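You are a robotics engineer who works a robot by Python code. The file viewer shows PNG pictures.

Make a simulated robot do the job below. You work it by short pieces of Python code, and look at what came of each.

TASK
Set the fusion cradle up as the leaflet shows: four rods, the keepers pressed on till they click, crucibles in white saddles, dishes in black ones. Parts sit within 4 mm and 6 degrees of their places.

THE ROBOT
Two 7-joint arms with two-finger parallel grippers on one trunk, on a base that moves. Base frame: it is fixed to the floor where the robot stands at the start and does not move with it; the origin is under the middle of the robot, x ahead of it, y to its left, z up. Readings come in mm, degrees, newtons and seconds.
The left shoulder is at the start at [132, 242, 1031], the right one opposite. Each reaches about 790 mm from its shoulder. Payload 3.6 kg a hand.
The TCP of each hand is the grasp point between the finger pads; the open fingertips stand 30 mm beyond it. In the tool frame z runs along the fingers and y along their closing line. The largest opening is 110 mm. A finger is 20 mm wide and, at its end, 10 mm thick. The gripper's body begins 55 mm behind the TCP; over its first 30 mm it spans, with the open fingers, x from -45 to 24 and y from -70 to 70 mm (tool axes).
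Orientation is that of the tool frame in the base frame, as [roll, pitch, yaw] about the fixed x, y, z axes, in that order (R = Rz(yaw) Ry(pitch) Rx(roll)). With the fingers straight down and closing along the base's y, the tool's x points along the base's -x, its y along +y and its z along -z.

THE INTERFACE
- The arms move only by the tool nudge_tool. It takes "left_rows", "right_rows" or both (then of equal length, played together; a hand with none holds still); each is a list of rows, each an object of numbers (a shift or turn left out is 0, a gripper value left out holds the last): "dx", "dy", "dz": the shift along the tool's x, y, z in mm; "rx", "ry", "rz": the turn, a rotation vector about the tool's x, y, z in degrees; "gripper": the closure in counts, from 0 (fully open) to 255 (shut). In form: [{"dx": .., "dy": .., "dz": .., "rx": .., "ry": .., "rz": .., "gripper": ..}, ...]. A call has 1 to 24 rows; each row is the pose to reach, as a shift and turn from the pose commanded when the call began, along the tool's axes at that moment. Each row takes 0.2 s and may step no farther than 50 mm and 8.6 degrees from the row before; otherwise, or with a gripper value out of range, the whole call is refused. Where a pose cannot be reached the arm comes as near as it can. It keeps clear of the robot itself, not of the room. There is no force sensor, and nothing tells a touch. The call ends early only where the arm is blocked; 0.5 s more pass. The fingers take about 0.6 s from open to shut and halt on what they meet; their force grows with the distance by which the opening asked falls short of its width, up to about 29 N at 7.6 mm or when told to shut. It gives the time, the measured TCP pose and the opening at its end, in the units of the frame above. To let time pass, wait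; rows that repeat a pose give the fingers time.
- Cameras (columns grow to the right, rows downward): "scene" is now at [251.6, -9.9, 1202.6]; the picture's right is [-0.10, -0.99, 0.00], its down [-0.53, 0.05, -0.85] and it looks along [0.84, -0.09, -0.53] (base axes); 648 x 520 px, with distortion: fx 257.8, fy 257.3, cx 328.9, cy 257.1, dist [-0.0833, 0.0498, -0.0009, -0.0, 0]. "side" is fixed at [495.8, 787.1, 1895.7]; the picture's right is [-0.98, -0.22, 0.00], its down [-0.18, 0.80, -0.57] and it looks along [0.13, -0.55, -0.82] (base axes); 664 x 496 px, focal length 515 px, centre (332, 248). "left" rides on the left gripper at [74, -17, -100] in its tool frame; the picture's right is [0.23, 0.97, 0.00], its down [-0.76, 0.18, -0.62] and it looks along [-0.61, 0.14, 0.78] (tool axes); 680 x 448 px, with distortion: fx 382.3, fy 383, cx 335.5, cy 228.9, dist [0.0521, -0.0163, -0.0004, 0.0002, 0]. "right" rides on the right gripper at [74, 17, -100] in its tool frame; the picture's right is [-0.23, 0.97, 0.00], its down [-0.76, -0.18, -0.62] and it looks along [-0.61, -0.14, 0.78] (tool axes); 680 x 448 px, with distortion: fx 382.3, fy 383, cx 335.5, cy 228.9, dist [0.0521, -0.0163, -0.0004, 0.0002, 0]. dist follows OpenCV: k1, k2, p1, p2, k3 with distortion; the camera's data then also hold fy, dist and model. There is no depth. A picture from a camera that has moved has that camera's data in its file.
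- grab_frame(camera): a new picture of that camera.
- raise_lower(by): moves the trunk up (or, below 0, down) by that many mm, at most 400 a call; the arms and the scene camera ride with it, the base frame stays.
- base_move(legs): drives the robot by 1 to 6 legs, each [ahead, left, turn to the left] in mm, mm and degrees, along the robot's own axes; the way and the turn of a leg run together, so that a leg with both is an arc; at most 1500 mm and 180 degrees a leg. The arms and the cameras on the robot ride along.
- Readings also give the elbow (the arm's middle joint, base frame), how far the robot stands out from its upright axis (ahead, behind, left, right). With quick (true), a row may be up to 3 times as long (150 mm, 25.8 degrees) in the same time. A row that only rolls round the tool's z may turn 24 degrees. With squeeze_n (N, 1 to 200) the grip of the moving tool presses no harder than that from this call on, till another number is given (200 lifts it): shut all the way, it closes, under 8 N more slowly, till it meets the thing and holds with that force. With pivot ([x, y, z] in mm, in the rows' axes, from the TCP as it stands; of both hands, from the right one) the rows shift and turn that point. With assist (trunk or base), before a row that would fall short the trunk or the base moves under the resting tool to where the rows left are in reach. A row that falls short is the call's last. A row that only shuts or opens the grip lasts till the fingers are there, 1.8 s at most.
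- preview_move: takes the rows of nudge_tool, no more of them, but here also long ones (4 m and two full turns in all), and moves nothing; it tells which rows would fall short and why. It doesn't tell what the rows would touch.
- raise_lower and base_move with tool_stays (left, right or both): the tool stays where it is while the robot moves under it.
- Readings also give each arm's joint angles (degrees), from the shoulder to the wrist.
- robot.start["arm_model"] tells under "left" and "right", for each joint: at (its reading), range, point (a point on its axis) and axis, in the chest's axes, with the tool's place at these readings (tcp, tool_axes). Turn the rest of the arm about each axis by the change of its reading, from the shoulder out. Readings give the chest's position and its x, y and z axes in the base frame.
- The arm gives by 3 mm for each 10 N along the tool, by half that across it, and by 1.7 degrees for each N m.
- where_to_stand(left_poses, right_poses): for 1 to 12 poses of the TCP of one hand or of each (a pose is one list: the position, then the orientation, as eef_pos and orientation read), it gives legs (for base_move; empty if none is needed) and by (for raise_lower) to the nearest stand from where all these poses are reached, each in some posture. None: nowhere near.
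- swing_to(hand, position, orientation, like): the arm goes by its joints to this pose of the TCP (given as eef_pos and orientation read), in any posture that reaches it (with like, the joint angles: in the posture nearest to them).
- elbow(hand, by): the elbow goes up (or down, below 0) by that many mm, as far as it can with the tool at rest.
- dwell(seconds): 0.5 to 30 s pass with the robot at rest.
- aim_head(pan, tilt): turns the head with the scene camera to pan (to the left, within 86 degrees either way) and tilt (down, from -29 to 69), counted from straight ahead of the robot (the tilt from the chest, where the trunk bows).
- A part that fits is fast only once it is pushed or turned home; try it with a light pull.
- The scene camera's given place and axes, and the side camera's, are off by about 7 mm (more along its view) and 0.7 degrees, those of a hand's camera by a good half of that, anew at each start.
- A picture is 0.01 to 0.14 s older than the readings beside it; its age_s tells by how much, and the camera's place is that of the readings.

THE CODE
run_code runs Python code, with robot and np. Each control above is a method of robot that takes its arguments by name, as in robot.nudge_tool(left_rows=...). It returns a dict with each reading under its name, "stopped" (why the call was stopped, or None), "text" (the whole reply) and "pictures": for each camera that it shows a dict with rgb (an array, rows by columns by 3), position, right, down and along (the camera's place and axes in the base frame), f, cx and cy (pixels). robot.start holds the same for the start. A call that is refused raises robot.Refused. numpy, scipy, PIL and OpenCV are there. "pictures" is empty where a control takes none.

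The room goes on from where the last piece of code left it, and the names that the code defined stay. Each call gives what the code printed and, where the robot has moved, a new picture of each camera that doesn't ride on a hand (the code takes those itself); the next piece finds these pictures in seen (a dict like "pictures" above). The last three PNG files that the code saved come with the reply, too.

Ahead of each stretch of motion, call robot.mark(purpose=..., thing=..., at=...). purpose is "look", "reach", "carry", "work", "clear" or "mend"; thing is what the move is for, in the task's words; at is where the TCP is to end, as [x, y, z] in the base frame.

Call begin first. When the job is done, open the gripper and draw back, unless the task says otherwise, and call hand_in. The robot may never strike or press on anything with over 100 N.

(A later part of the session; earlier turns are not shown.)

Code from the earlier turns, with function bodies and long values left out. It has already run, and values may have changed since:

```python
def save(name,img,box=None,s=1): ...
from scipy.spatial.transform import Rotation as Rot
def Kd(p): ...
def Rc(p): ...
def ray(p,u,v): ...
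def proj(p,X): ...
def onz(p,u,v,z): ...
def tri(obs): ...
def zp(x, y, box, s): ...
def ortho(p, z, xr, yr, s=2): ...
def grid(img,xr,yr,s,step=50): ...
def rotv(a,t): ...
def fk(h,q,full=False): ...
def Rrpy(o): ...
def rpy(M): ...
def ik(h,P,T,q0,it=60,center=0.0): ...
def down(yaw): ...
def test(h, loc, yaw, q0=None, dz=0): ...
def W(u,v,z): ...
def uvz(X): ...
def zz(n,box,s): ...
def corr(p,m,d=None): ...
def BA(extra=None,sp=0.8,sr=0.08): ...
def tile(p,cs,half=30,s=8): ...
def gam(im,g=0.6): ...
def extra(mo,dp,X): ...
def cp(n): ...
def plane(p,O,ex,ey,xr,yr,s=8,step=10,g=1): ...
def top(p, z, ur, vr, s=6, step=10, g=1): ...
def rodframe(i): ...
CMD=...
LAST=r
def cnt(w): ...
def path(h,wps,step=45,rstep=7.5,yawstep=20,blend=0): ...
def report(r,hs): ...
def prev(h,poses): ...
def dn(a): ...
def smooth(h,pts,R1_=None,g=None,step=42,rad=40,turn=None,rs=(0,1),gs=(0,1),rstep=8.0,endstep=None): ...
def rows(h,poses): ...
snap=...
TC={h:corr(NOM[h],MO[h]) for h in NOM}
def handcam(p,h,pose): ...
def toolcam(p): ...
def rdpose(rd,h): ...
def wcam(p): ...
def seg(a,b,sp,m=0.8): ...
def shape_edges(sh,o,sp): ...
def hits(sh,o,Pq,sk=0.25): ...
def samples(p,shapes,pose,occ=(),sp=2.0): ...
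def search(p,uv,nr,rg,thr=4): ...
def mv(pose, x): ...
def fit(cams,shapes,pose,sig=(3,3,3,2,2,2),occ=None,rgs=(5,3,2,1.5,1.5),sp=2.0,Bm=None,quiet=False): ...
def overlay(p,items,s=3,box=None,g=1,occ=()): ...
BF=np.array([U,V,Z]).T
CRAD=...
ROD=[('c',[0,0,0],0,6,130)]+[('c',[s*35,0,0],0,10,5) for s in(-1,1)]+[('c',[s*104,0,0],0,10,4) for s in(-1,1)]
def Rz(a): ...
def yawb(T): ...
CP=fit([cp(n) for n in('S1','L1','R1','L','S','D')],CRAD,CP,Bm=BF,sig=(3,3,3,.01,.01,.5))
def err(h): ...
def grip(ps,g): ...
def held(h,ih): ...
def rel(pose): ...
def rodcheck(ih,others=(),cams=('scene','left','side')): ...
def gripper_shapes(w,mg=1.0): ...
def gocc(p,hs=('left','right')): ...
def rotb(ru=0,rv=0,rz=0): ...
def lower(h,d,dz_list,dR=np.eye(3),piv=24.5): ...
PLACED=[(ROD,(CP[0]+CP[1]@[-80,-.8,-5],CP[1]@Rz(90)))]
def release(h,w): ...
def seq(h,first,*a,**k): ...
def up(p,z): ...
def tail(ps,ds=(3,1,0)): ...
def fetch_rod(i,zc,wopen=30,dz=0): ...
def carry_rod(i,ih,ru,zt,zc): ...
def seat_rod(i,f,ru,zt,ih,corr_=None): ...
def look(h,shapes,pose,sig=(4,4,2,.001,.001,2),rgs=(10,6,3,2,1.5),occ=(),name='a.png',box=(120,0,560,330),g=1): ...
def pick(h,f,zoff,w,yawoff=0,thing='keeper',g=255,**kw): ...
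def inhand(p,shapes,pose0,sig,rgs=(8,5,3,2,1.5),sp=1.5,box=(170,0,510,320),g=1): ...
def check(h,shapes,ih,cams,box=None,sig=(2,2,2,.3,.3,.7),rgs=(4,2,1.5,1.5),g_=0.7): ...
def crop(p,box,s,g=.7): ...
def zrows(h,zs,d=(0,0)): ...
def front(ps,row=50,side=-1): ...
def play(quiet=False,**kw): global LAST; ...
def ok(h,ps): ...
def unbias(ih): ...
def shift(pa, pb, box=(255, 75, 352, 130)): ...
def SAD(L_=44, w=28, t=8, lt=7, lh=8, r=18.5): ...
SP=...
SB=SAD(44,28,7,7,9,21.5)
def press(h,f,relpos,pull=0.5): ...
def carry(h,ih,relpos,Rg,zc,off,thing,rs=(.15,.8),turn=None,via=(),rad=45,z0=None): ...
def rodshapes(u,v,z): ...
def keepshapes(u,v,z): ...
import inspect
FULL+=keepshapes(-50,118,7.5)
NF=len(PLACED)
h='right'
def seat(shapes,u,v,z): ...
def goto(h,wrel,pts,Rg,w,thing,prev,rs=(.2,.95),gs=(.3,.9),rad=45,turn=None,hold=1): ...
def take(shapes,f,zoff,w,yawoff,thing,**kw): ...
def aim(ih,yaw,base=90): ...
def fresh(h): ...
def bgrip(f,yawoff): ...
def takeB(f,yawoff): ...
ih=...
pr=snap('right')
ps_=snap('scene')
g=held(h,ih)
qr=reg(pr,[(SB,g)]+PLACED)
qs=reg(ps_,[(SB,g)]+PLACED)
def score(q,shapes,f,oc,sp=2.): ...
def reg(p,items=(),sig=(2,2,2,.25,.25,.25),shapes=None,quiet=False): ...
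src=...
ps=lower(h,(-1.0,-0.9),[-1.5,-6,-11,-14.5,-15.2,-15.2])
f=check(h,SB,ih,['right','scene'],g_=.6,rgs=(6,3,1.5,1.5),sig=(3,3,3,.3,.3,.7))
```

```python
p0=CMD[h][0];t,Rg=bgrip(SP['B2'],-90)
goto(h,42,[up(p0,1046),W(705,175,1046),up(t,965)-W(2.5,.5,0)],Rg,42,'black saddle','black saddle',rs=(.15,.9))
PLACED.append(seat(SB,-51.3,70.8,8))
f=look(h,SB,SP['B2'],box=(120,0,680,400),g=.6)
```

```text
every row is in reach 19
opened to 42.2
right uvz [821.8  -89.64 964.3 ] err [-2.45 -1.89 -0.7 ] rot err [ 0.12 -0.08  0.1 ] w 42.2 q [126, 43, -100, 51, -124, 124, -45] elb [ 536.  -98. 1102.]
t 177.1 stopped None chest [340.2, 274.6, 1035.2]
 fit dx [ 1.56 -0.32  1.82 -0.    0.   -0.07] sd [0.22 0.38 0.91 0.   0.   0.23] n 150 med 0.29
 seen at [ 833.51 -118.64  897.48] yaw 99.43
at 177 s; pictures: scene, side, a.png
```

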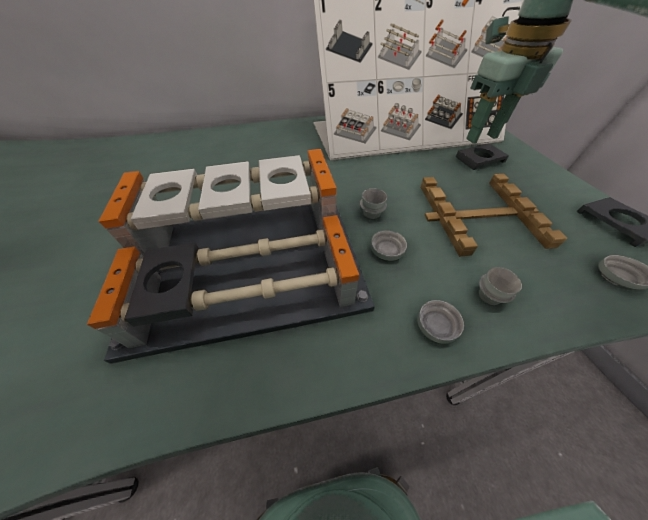

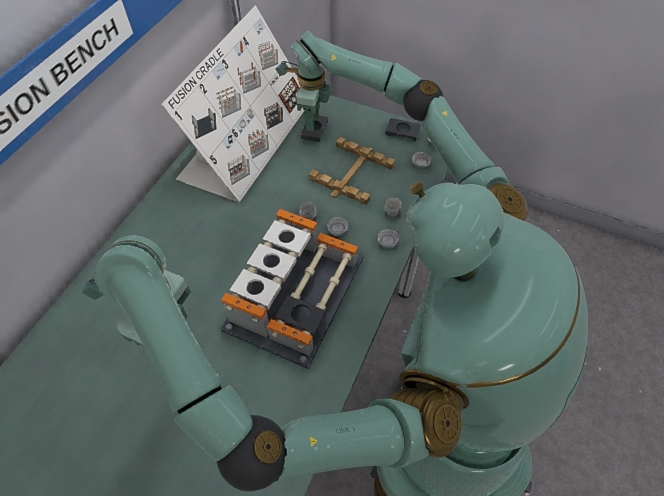

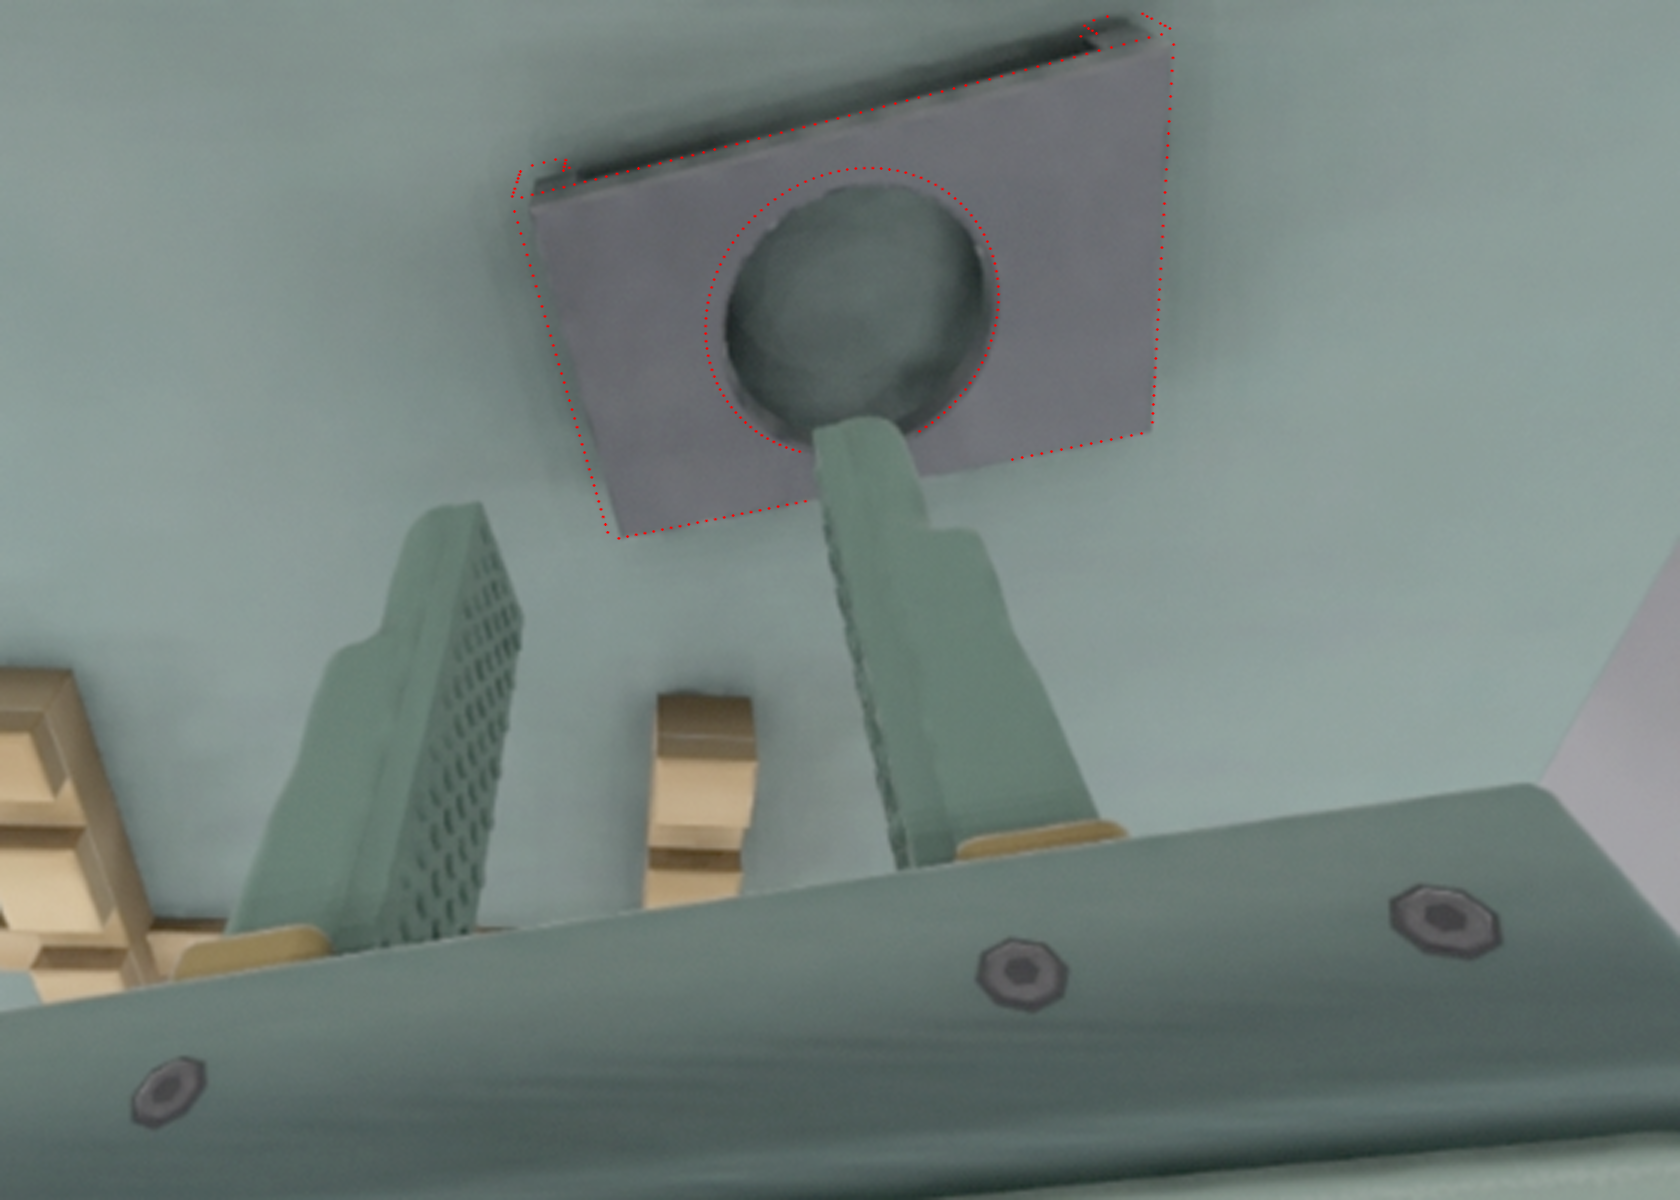

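```python
SB[1]=('o',[0,0,-1],2,21.2,1,'t')
def mfit(q,shapes,pose,starts,oc,sig,Bm=None,rgs=(3,2,1.5,1.5),sp=1.5):
    res=[]
    for d in starts:
        f=fit([q],shapes,(pose[0]+d,pose[1]),Bm=Bm,sig=sig,occ=[oc],rgs=rgs,sp=sp,quiet=True);res.append((score(q,shapes,f,oc),f))
    res.sort(key=lambda t:-t[0]);print(' scores',np.round([r[0] for r in res[:5]],2));return res[0][1]
def lookB(shapes,pose,box=(120,0,680,400),g=.6,z=894.3):
    p=snap(h);q=wcam(p);oc=gocc(p)
    f=mfit(q,shapes,(up(pose[0],z),pose[1]),[W(a,b,0) for a in(-4,-2,0,2) for b in(-3,-1,1)],oc,(4,4,1.5,.001,.001,2),Bm=BF)
    print(' seen at',uvz(f[0]),'yaw %.2f'%yawb(f[1]));save('a.png',overlay(q,[(shapes,f)],2,box,occ=oc,g=g));return f
def inhandB(shapes,pose0,starts,sig=(2,2,2,.5,.5,1),box=(160,0,640,340),g=.6,name='c.png'):
    p=snap(h);q=toolcam(p);s=gripper_shapes(p['read'][h+'_width']+1.5,0.2);oc=[([('b',[-10,0,-70],[35.5,72,15.5],'none')]+s[3:],(np.zeros(3),np.eye(3)))]
    f=mfit(q,shapes,pose0,starts,oc,sig,rgs=(2,1.5,1.5));print(' in hand',f[0],Rot.from_matrix(f[1]@pose0[1].T).as_rotvec(degrees=True))
    save(name,overlay(q,[(shapes,f)],2,box,occ=oc,g=g));return f
def takeB(f,yawoff):
    t,Rg=bgrip(f,yawoff)
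    pick(h,(t,f[1]),19,42,yawoff=yawoff,thing='black saddle')
    return inhandB(SB,(np.array([-.9,31,19.]),Rg.T@f[1]),[np.array([0,0,z]) for z in(-3,-1.5,0,1.5,3)])
f=lookB(SB,SP['B2'])
```

```text
scores [0.38 0.38 0.38 0.29 0.28]
 seen at [ 831.22 -120.24  893.78] yaw 99.41
at 177 s; pictures: a.png
```

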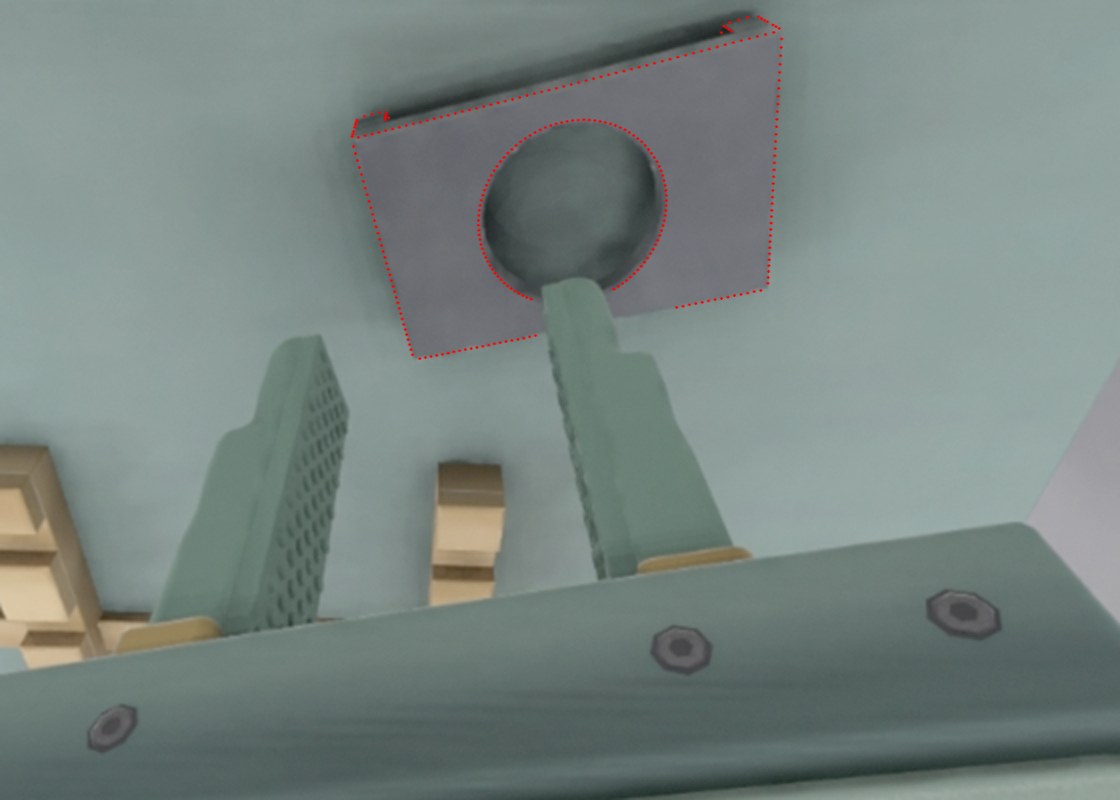

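```python
ih=takeB(f,-90)
assert 23<LAST['right_width']<27 and abs(ih[0][0]+1)<1.2
offR=(1.6,0.6,-1.4)
carry(h,ih,(-50.4,0.7,23),aim(ih,0.2),1048,offR,'black saddle',rs=(.15,.75),z0=1000,via=[W(665,160,1048)])
f=check(h,SB,ih,['right','scene'],g_=.6,rgs=(6,3,1.5,1.5),sig=(3,3,3,.3,.3,.7))
```

```text
right uvz [828.96 -89.78 911.9 ] err [ 0.93 -2.12 -1.44] rot err [ 0.1   0.02 -0.13] w 25.6 q [120, 44, -98, 53, -123, 117, -40] elb [ 540. -101. 1074.]
t 179.2 stopped None chest [340.3, 274.6, 1035.2]
 scores [0.52 0.52 0.31 0.25 0.19]
 in hand [-2.08 30.82 18.73] [-0.04 -0.05 -0.48]
every row is in reach 21
right uvz [564.52 375.51 979.6 ] err [-0.32 -1.1  -1.65] rot err [-0.1   0.   -0.05] w 25.6 q [124, 5, -78, 105, -114, 122, -29] elb [ 597.   90. 1122.]
t 183.6 stopped None chest [339.7, 274.8, 1036.7]
 reg right score 0.50 shift [-1.73 -1.3  -1.04]
readings [-52.32  -1.06  22.76] yaw -179.85 up leans [-0.03  0.15]
 fit dx [ 1.81  0.86  1.18  0.09 -0.02  0.33] sd [0.1  0.23 0.23 0.26 0.26 0.24] n 228 med 0.28
['right'] [-50.52  -0.2   23.93] yaw -179.52 up leans [-0.06  0.05]
 fit dx [1.8  1.17 1.39 0.06 0.04 0.3 ] sd [0.1  0.21 0.22 0.26 0.26 0.22] n 305 med 0.43
['right', 'scene'] [-50.52   0.1   24.14] yaw -179.55 up leans [0.   0.09]
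at 184 s; pictures: scene, side, c.png, a.png, b.png
```

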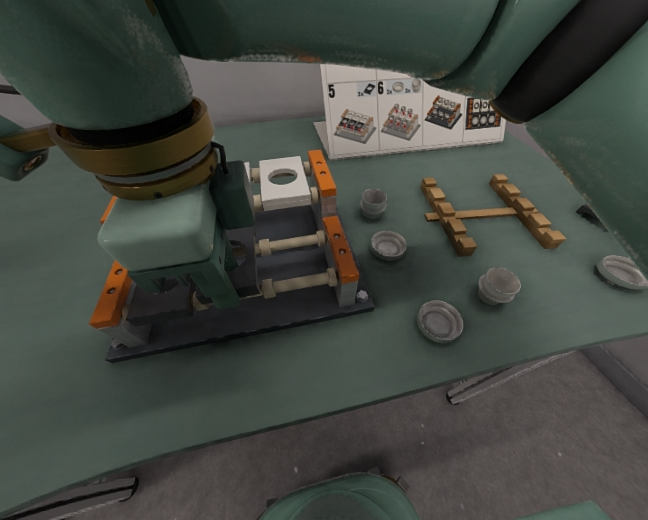

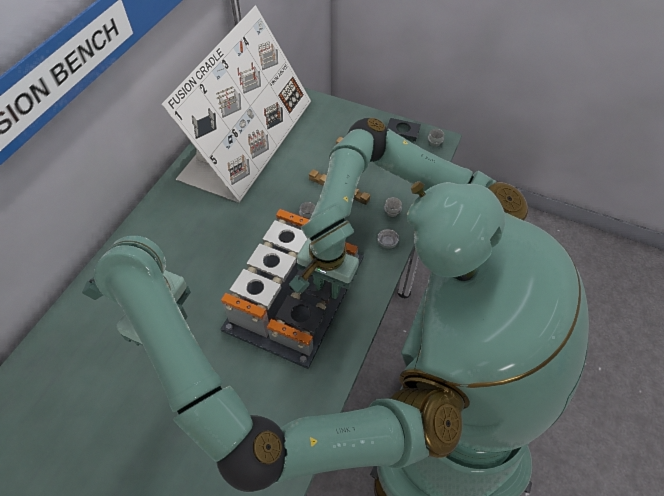

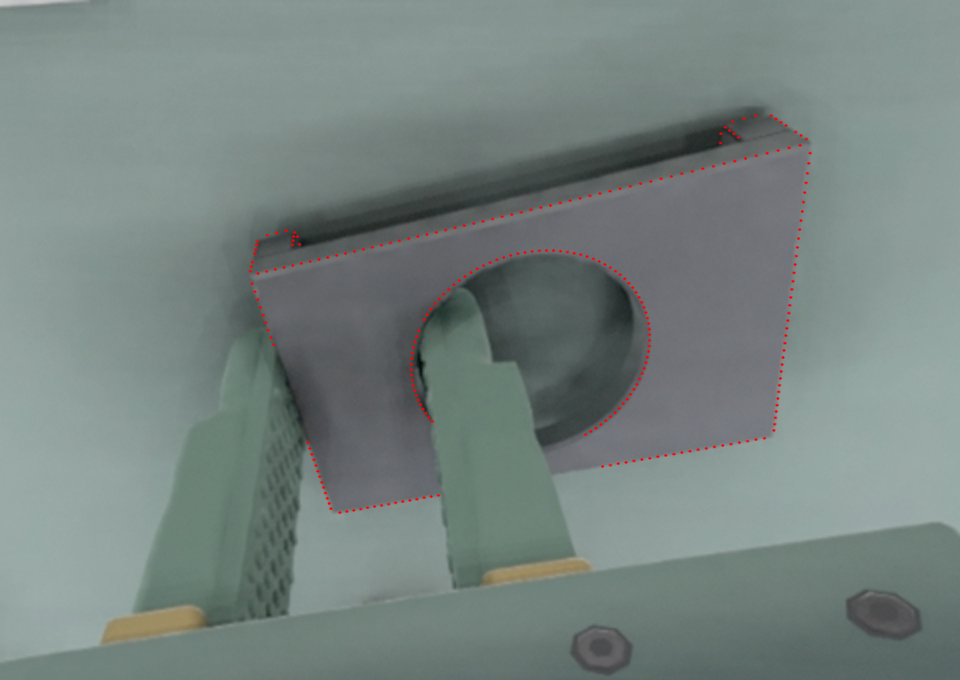

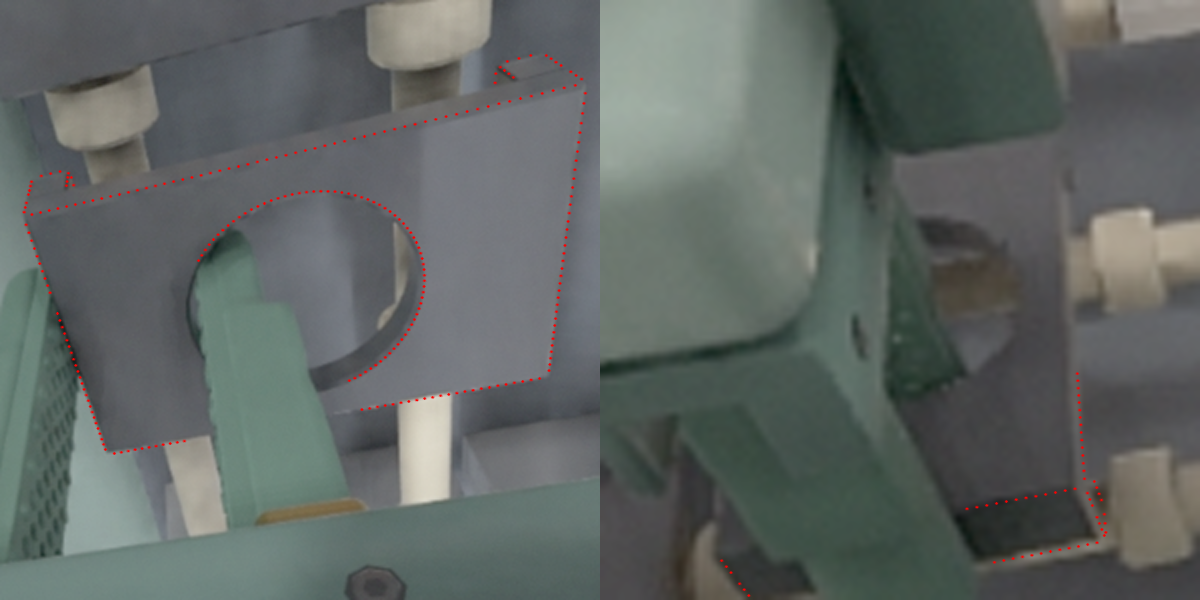

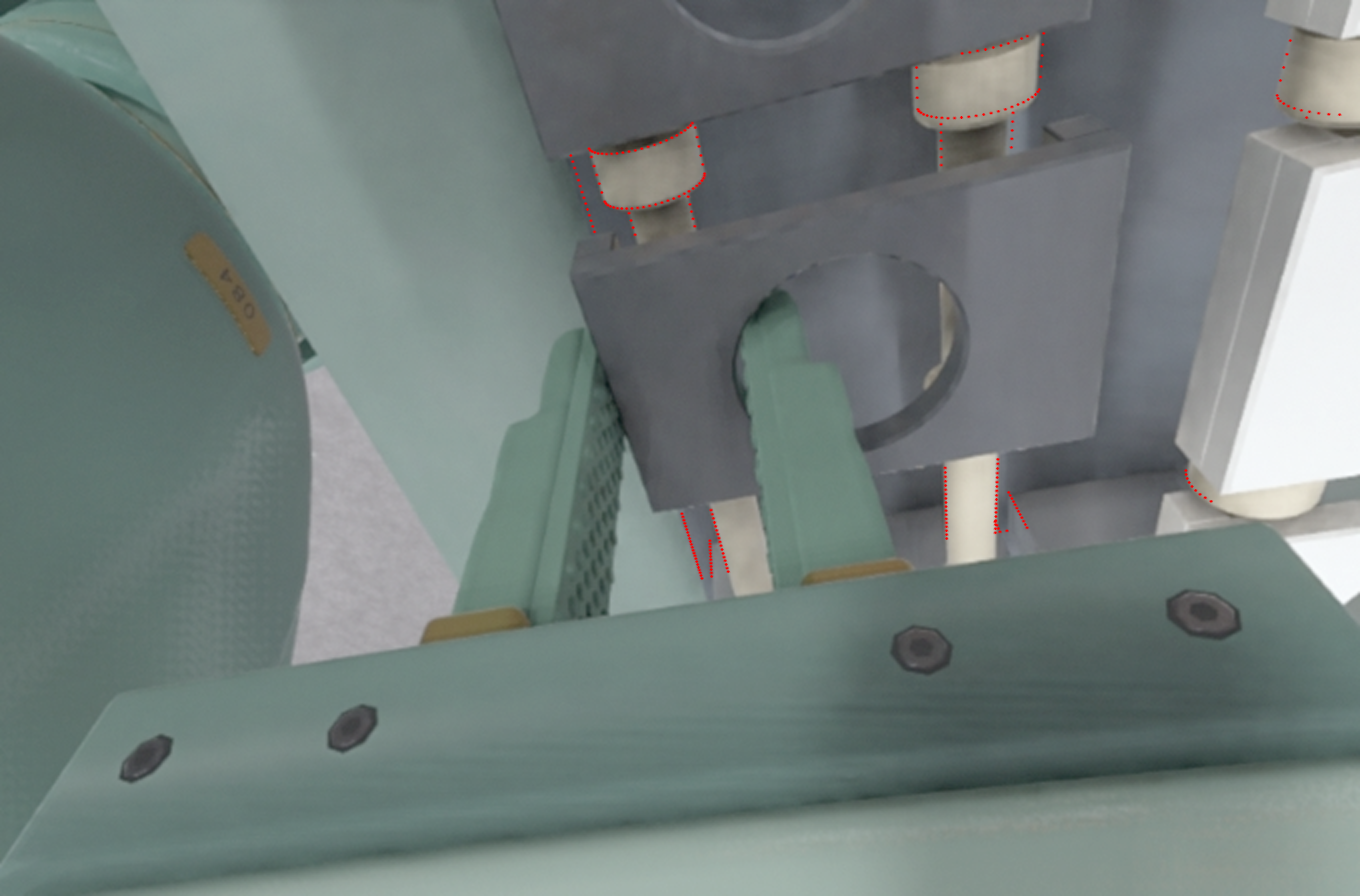

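```python
pl=snap('left');ps_=snap('scene');pr=snap('right')
g=held(h,ih)
q=reg(pl,[(SB,g)]+PLACED);qs=reg(ps_,[(SB,g)]+PLACED)
print(len(CRAD),FULL[len(CRAD):len(CRAD)+6])
RO=[]
for i,it in enumerate(PLACED[:4]):
    oc=[gocc(p_)+[(CRAD,CP),(SB,g)]+[x for x in PLACED if x is not it] for p_ in(pl,ps_)]
    o=[]
    for sel in([0],[1],[0,1]):
        f_=fit([[q,qs][k] for k in sel],it[0],it[1],Bm=BF,sig=(.1,3,.1,.01,.01,.01),occ=[oc[k] for k in sel],rgs=(3,2,1.5,1.5),sp=1.0,quiet=True);o.append(rel(f_)[1])
    print(rel(it[1]),np.round(o,2));RO.append(f_)
save('a.png',overlay(qs,[(ROD,r_) for r_ in RO],7,(190,150,380,330),g=.6,occ=gocc(ps_)+PLACED[4:]))
save('b.png',overlay(q,[(ROD,r_) for r_ in RO],5,(420,100,680,350),g=.8,occ=gocc(pl)+PLACED[4:]))
```

```text
reg left score 0.67 shift [ 0.32 -0.6   0.51]
 reg scene score 0.60 shift [-0.79  0.01  0.37]
25 [('c', [-80.3, -0.6, -5], 1, 6, 130), ('c', [-80.3, -35.6, -5], 1, 10, 5), ('c', [-80.3, 34.4, -5], 1, 10, 5), ('c', [-80.3, -104.3, -5], 1, 10, 3.7), ('c', [-80.3, 103.10000000000001, -5], 1, 10, 3.7), ('c', [-20.4, 1.1, -5], 1, 6, 130)]
[-80.43  -0.58  -5.01] [1.51 0.96 1.08]
[-20.51   1.22  -5.09] [1.2  2.18 1.19]
[19.78  0.87 29.81] [1.03 1.59 1.18]
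[79.63 -0.75 29.69] [-0.22  0.63 -0.17]
at 184 s; pictures: a.png, b.png
```

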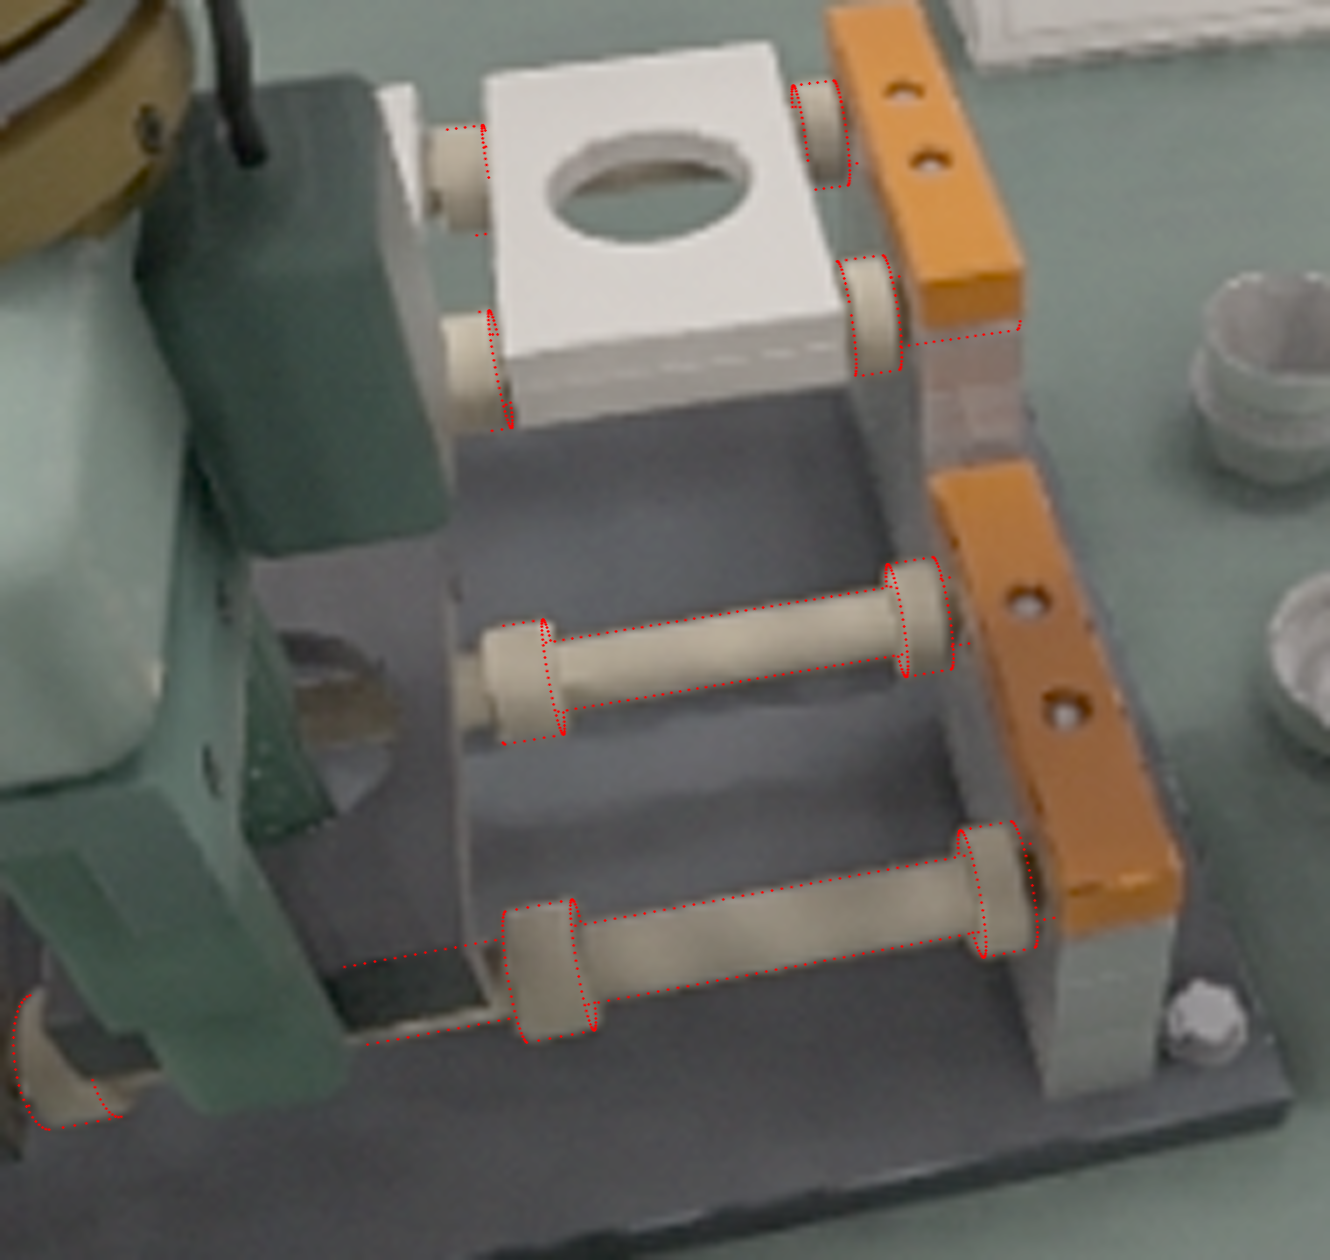

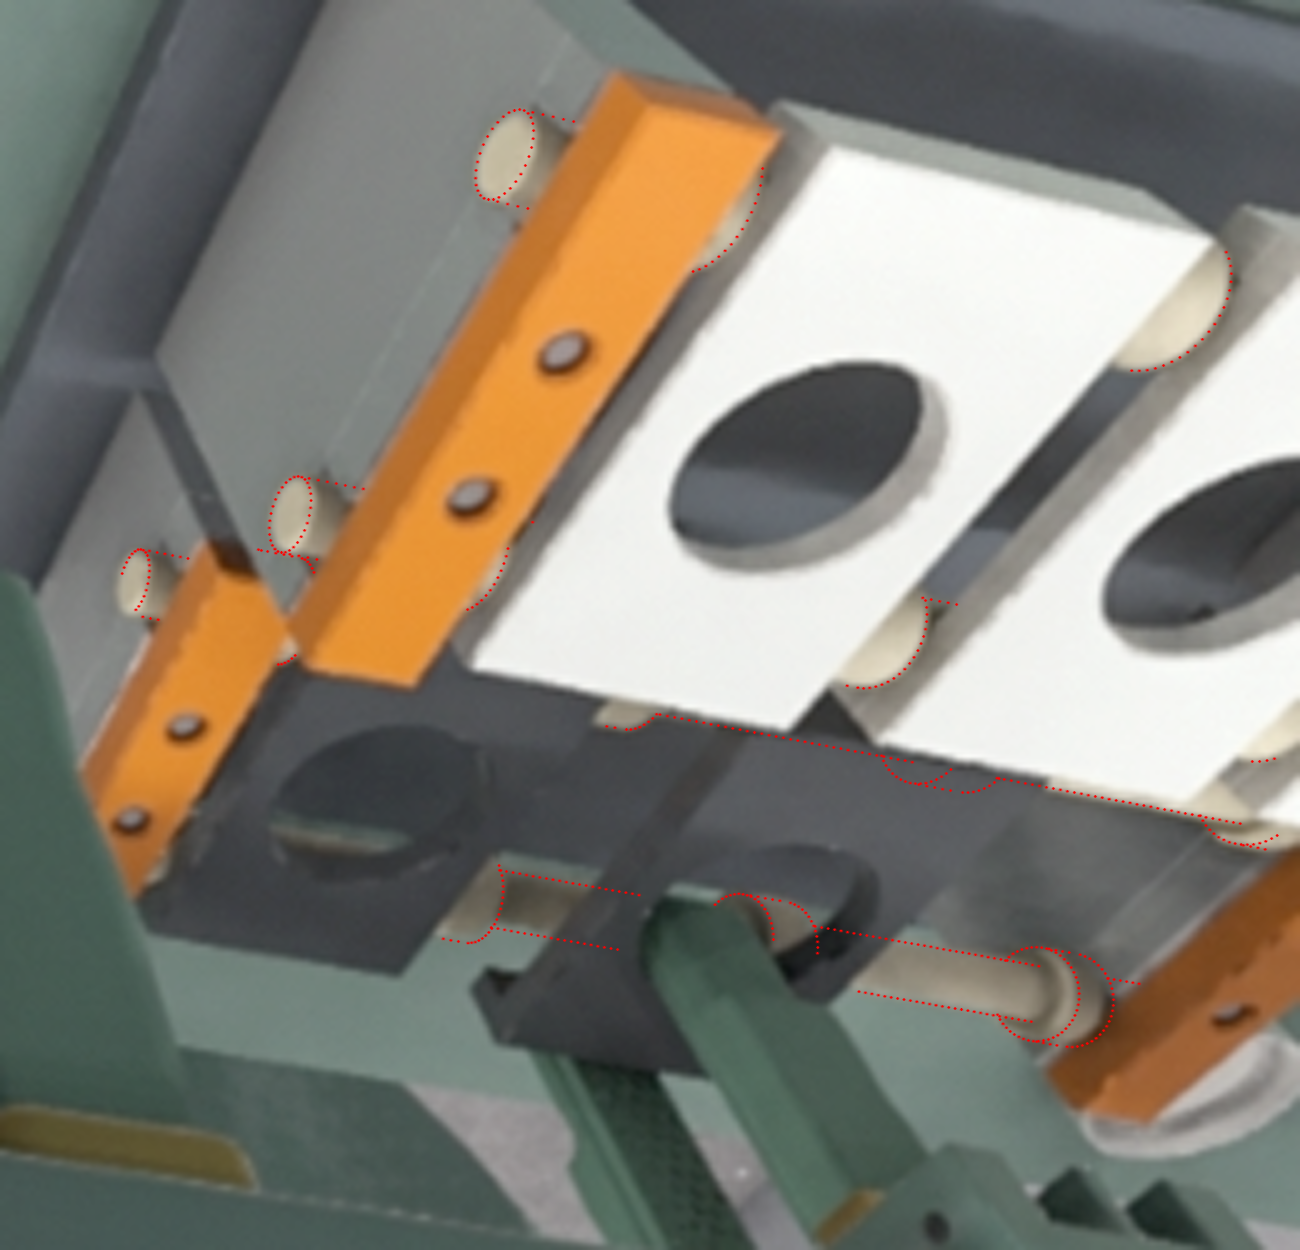

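```python
def rodshapes(u,v,z): return [('c',[u,v,z],1,6,130)]+[('c',[u,v+x,z],1,10,hl) for x,hl in((-35,5),(35,5),(-103.7,3.7),(103.7,3.7))]
n0=len(CRAD)
for i,(u,v,z) in enumerate([(-80.3,1.1,-5),(-20.4,1.2,-5),(19.8,1.0,29.8),(79.6,-.4,29.7)]):
    print(FULL[n0+5*i]);FULL[n0+5*i:n0+5*i+5]=rodshapes(u,v,z)
    PLACED[i]=(ROD,(CP[0]+CP[1]@[u,v,z],PLACED[i][1][1]))
f=check(h,SB,ih,['right','left','scene'],g_=.6,rgs=(6,3,1.5,1.5),sig=(3,3,3,.3,.3,.7))
```

```text
('c', [-80.3, -0.6, -5], 1, 6, 130)
('c', [-20.4, 1.1, -5], 1, 6, 130)
('c', [19.9, 0.85, 29.9], 1, 6, 130)
('c', [79.7, -0.8, 29.8], 1, 6, 130)
 reg right score 0.55 shift [-1.84 -2.97 -2.  ]
readings [-52.32  -1.06  22.76] yaw -179.85 up leans [-0.03  0.15]
 fit dx [ 1.33  1.07 -0.04  0.11 -0.07  0.  ] sd [0.18 0.41 0.55 0.27 0.27 0.28] n 154 med 0.32
['right'] [-50.99   0.01  22.72] yaw -179.85 up leans [-0.1   0.04]
 fit dx [ 1.94  2.6   1.72  0.06 -0.14  0.09] sd [0.11 0.19 0.23 0.25 0.24 0.25] n 527 med 0.46
['right', 'left', 'scene'] [-50.38   1.54  24.48] yaw -179.76 up leans [-0.17  0.09]
at 184 s; pictures: a.png, b.png
```

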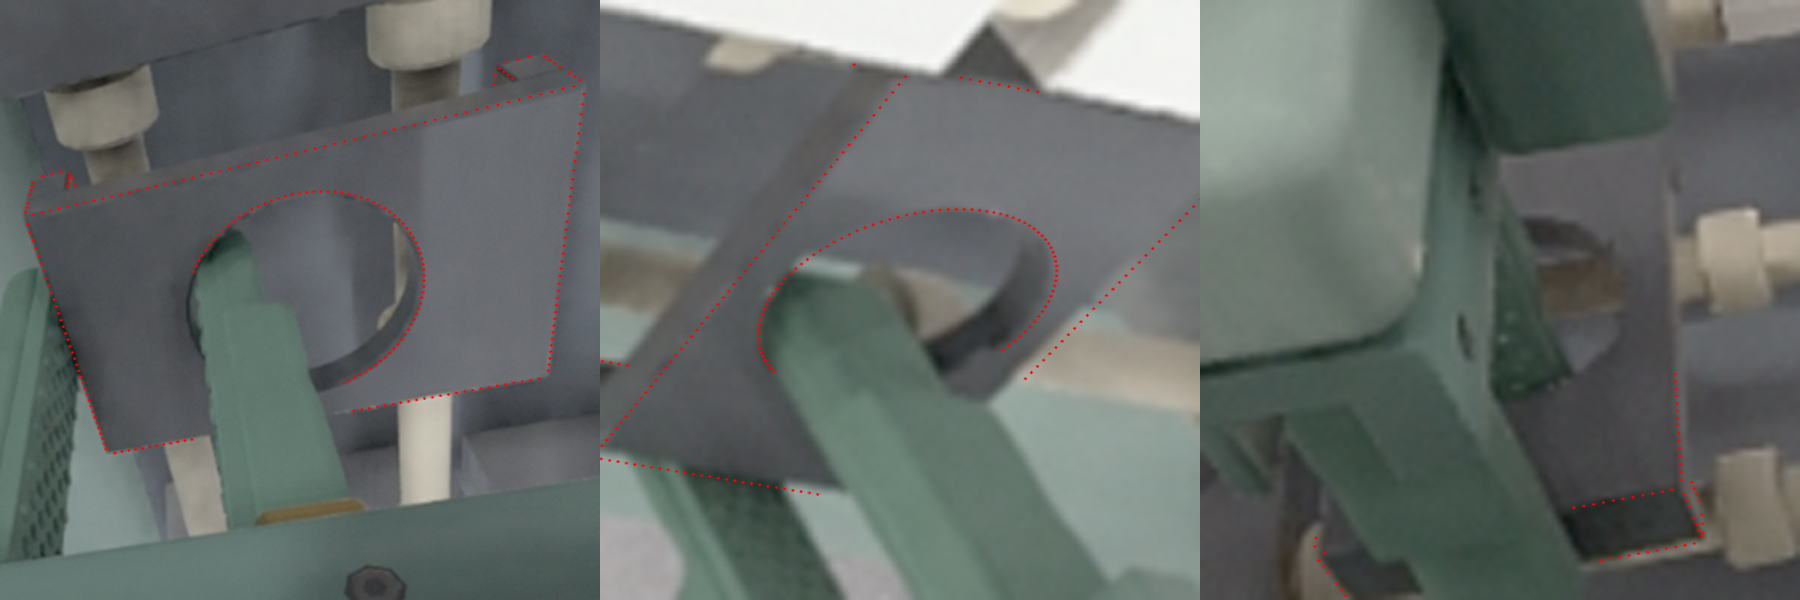

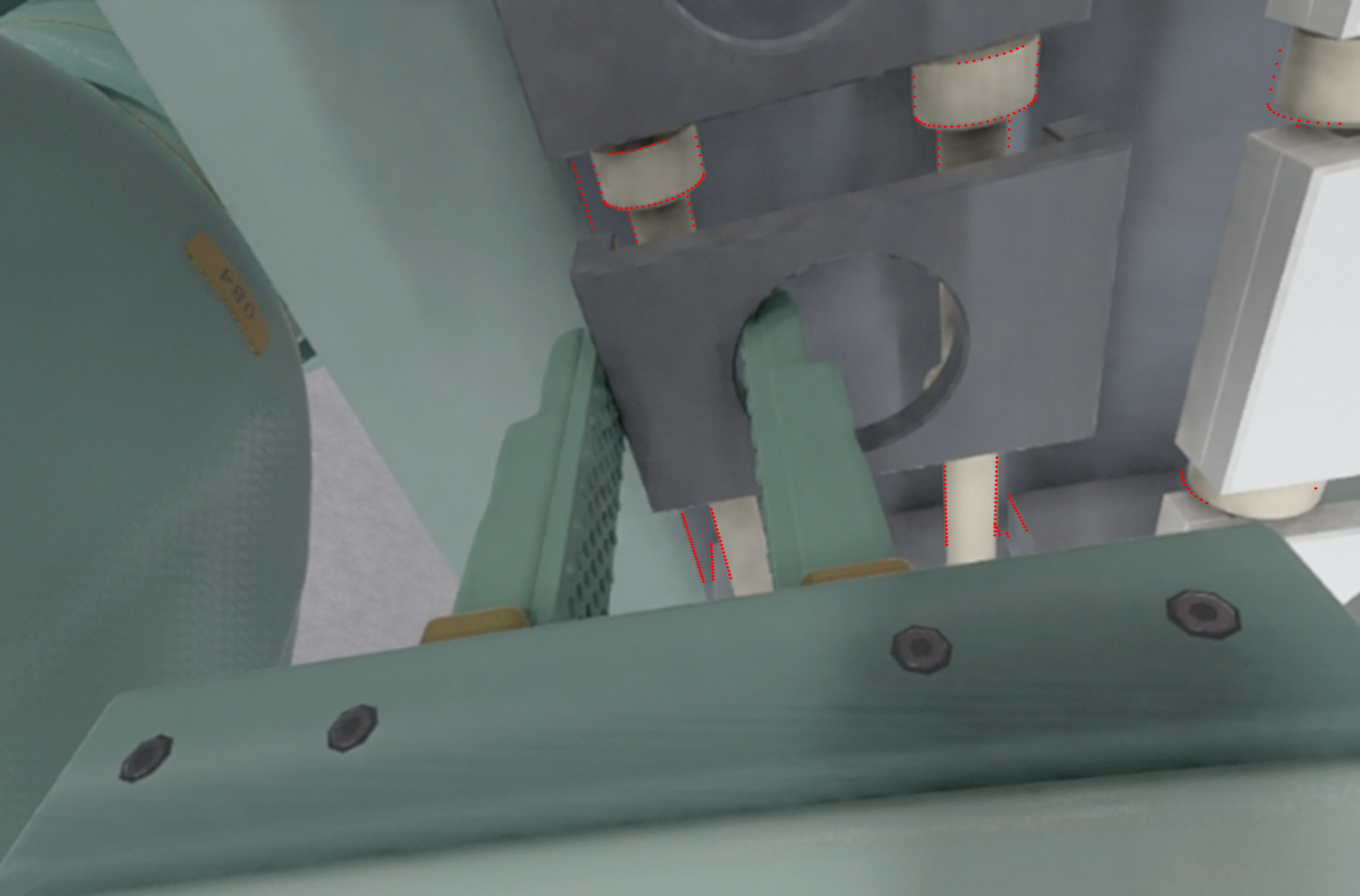

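```python
ps=lower(h,(0.4,0),[-2,-7,-12,-15.5,-16.3,-16.3])
robot.mark(purpose='carry',thing='black saddle',at=list(ps[-1][0]))
play(right=ps)
f=check(h,SB,ih,['right','left','scene'],g_=.6,rgs=(6,3,1.5,1.5),sig=(3,3,3,.3,.3,.7))
```

```text
right uvz [565.94 376.1  964.9 ] err [ 0.7  -0.52 -0.05] rot err [-0.   -0.1  -0.05] w 25.6 q [122, 5, -80, 106, -114, 120, -28] elb [ 600.   93. 1111.]
t 184.9 stopped None chest [340.1, 274.9, 1036.8]
 reg right score 0.70 shift [-0.79 -1.99 -0.71]
readings [-50.88  -0.45   8.11] yaw -179.85 up leans [-0.14  0.05]
 fit dx [ 0.82  1.93  0.84  0.17 -0.1   0.23] sd [0.1  0.21 0.23 0.25 0.25 0.22] n 222 med 0.31
['right'] [-50.05   1.48   8.94] yaw -179.63 up leans [-0.24 -0.12]
 fit dx [ 0.87  1.85  0.67  0.2  -0.14  0.26] sd [0.11 0.19 0.23 0.23 0.24 0.22] n 465 med 0.38
['right', 'left', 'scene'] [-50.01   1.4    8.77] yaw -179.60 up leans [-0.28 -0.15]
at 185 s; pictures: scene, side, a.png, b.png
```

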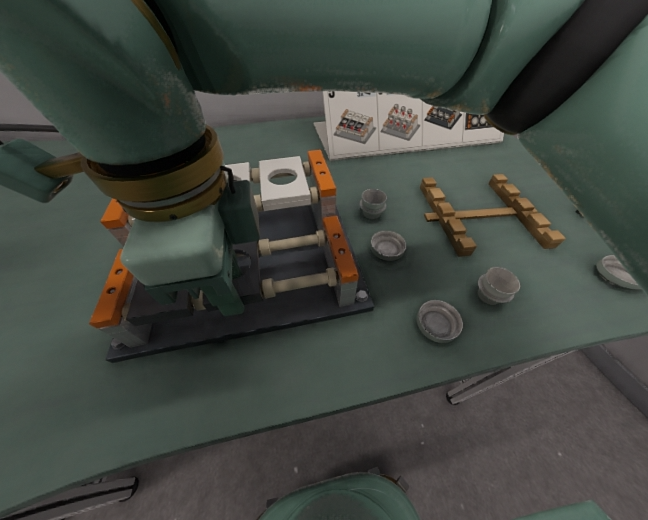

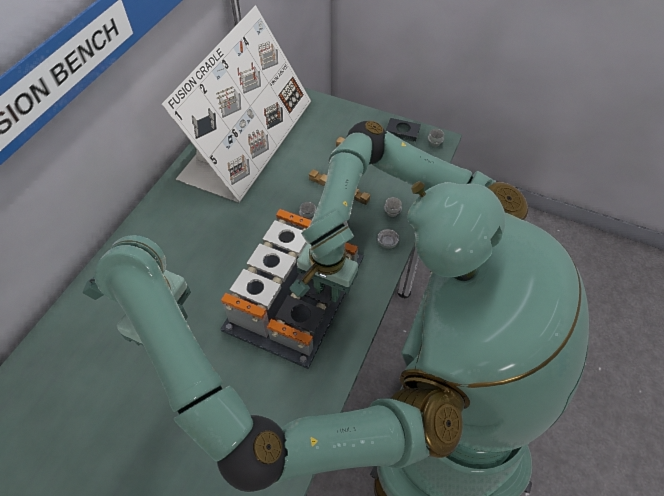

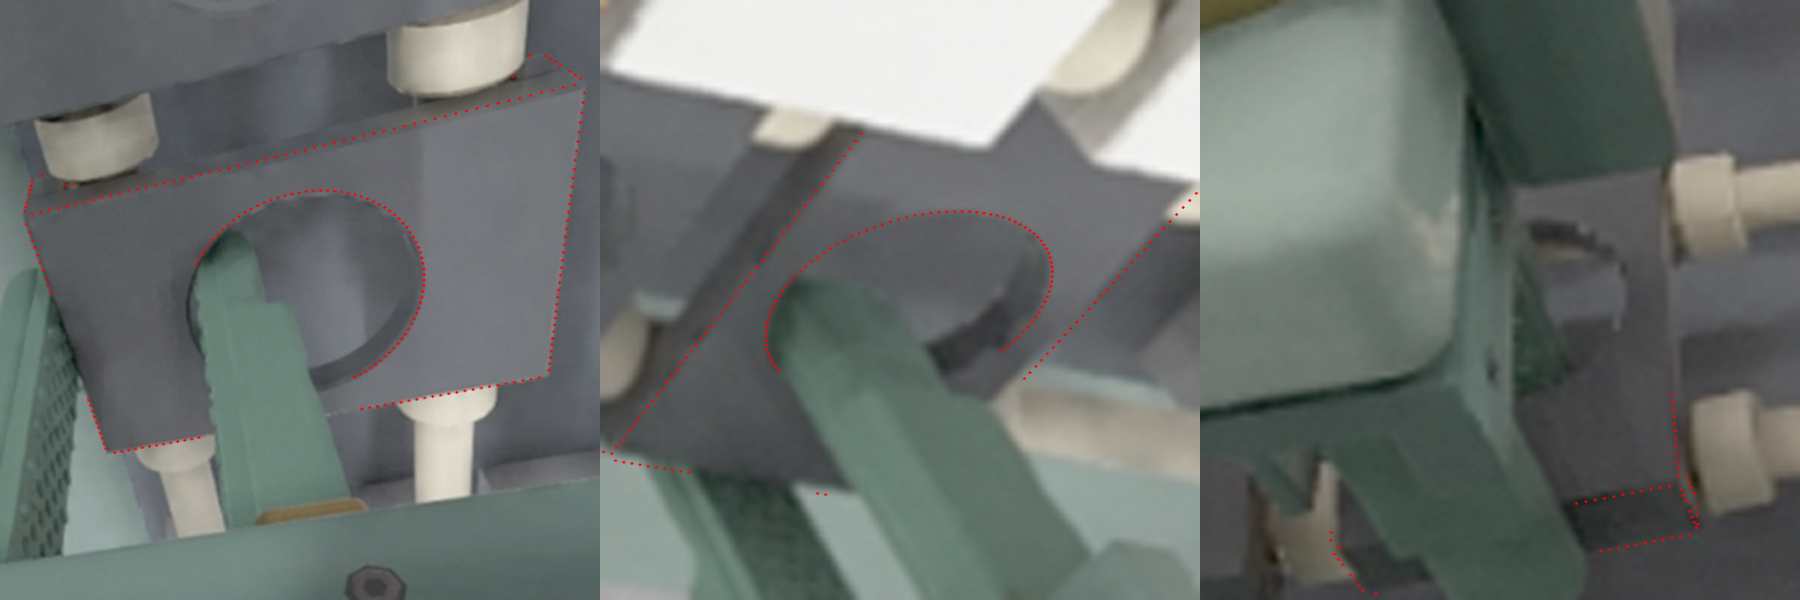

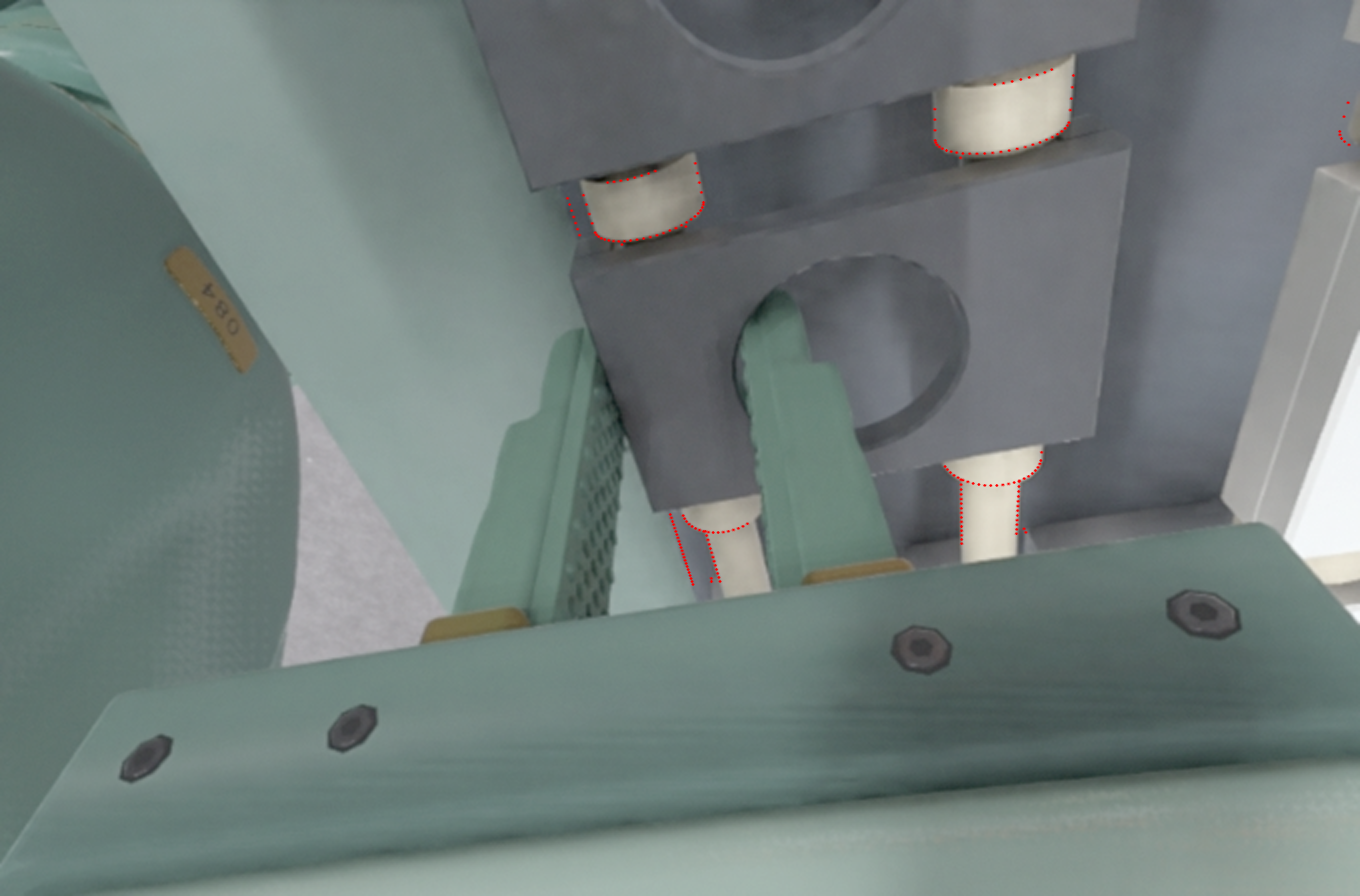

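```python
p0=CMD[h][0];t,Rg=bgrip(SP['B1'],90)
goto(h,40,[up(p0,1022),W(568,130,1022),up(t,967)+W(1,.5,0)],Rg,38,'black saddle','black saddle',rs=(.15,.9),rad=35)
PLACED.append(seat(SB,-50,1.4,8.3))
f=lookB(SB,SP['B1']);snap(h,'RB1');
```

```text
every row is in reach 19
opened to 40.6
right uvz [ 573.78 -219.25  967.7 ] err [ 0.18 -1.73  0.7 ] rot err [-0.09 -0.11 -0.18] w 37.6 q [138, 93, -95, 100, -151, 152, -153] elb [ 308. -220. 1038.]
t 189.6 stopped None chest [338.4, 274.7, 1040.7]
 scores [0.32 0.32 0.22 0.22 0.2 ]
 seen at [ 604.69 -217.72  894.5 ] yaw 6.36
at 190 s; pictures: scene, side, a.png
```

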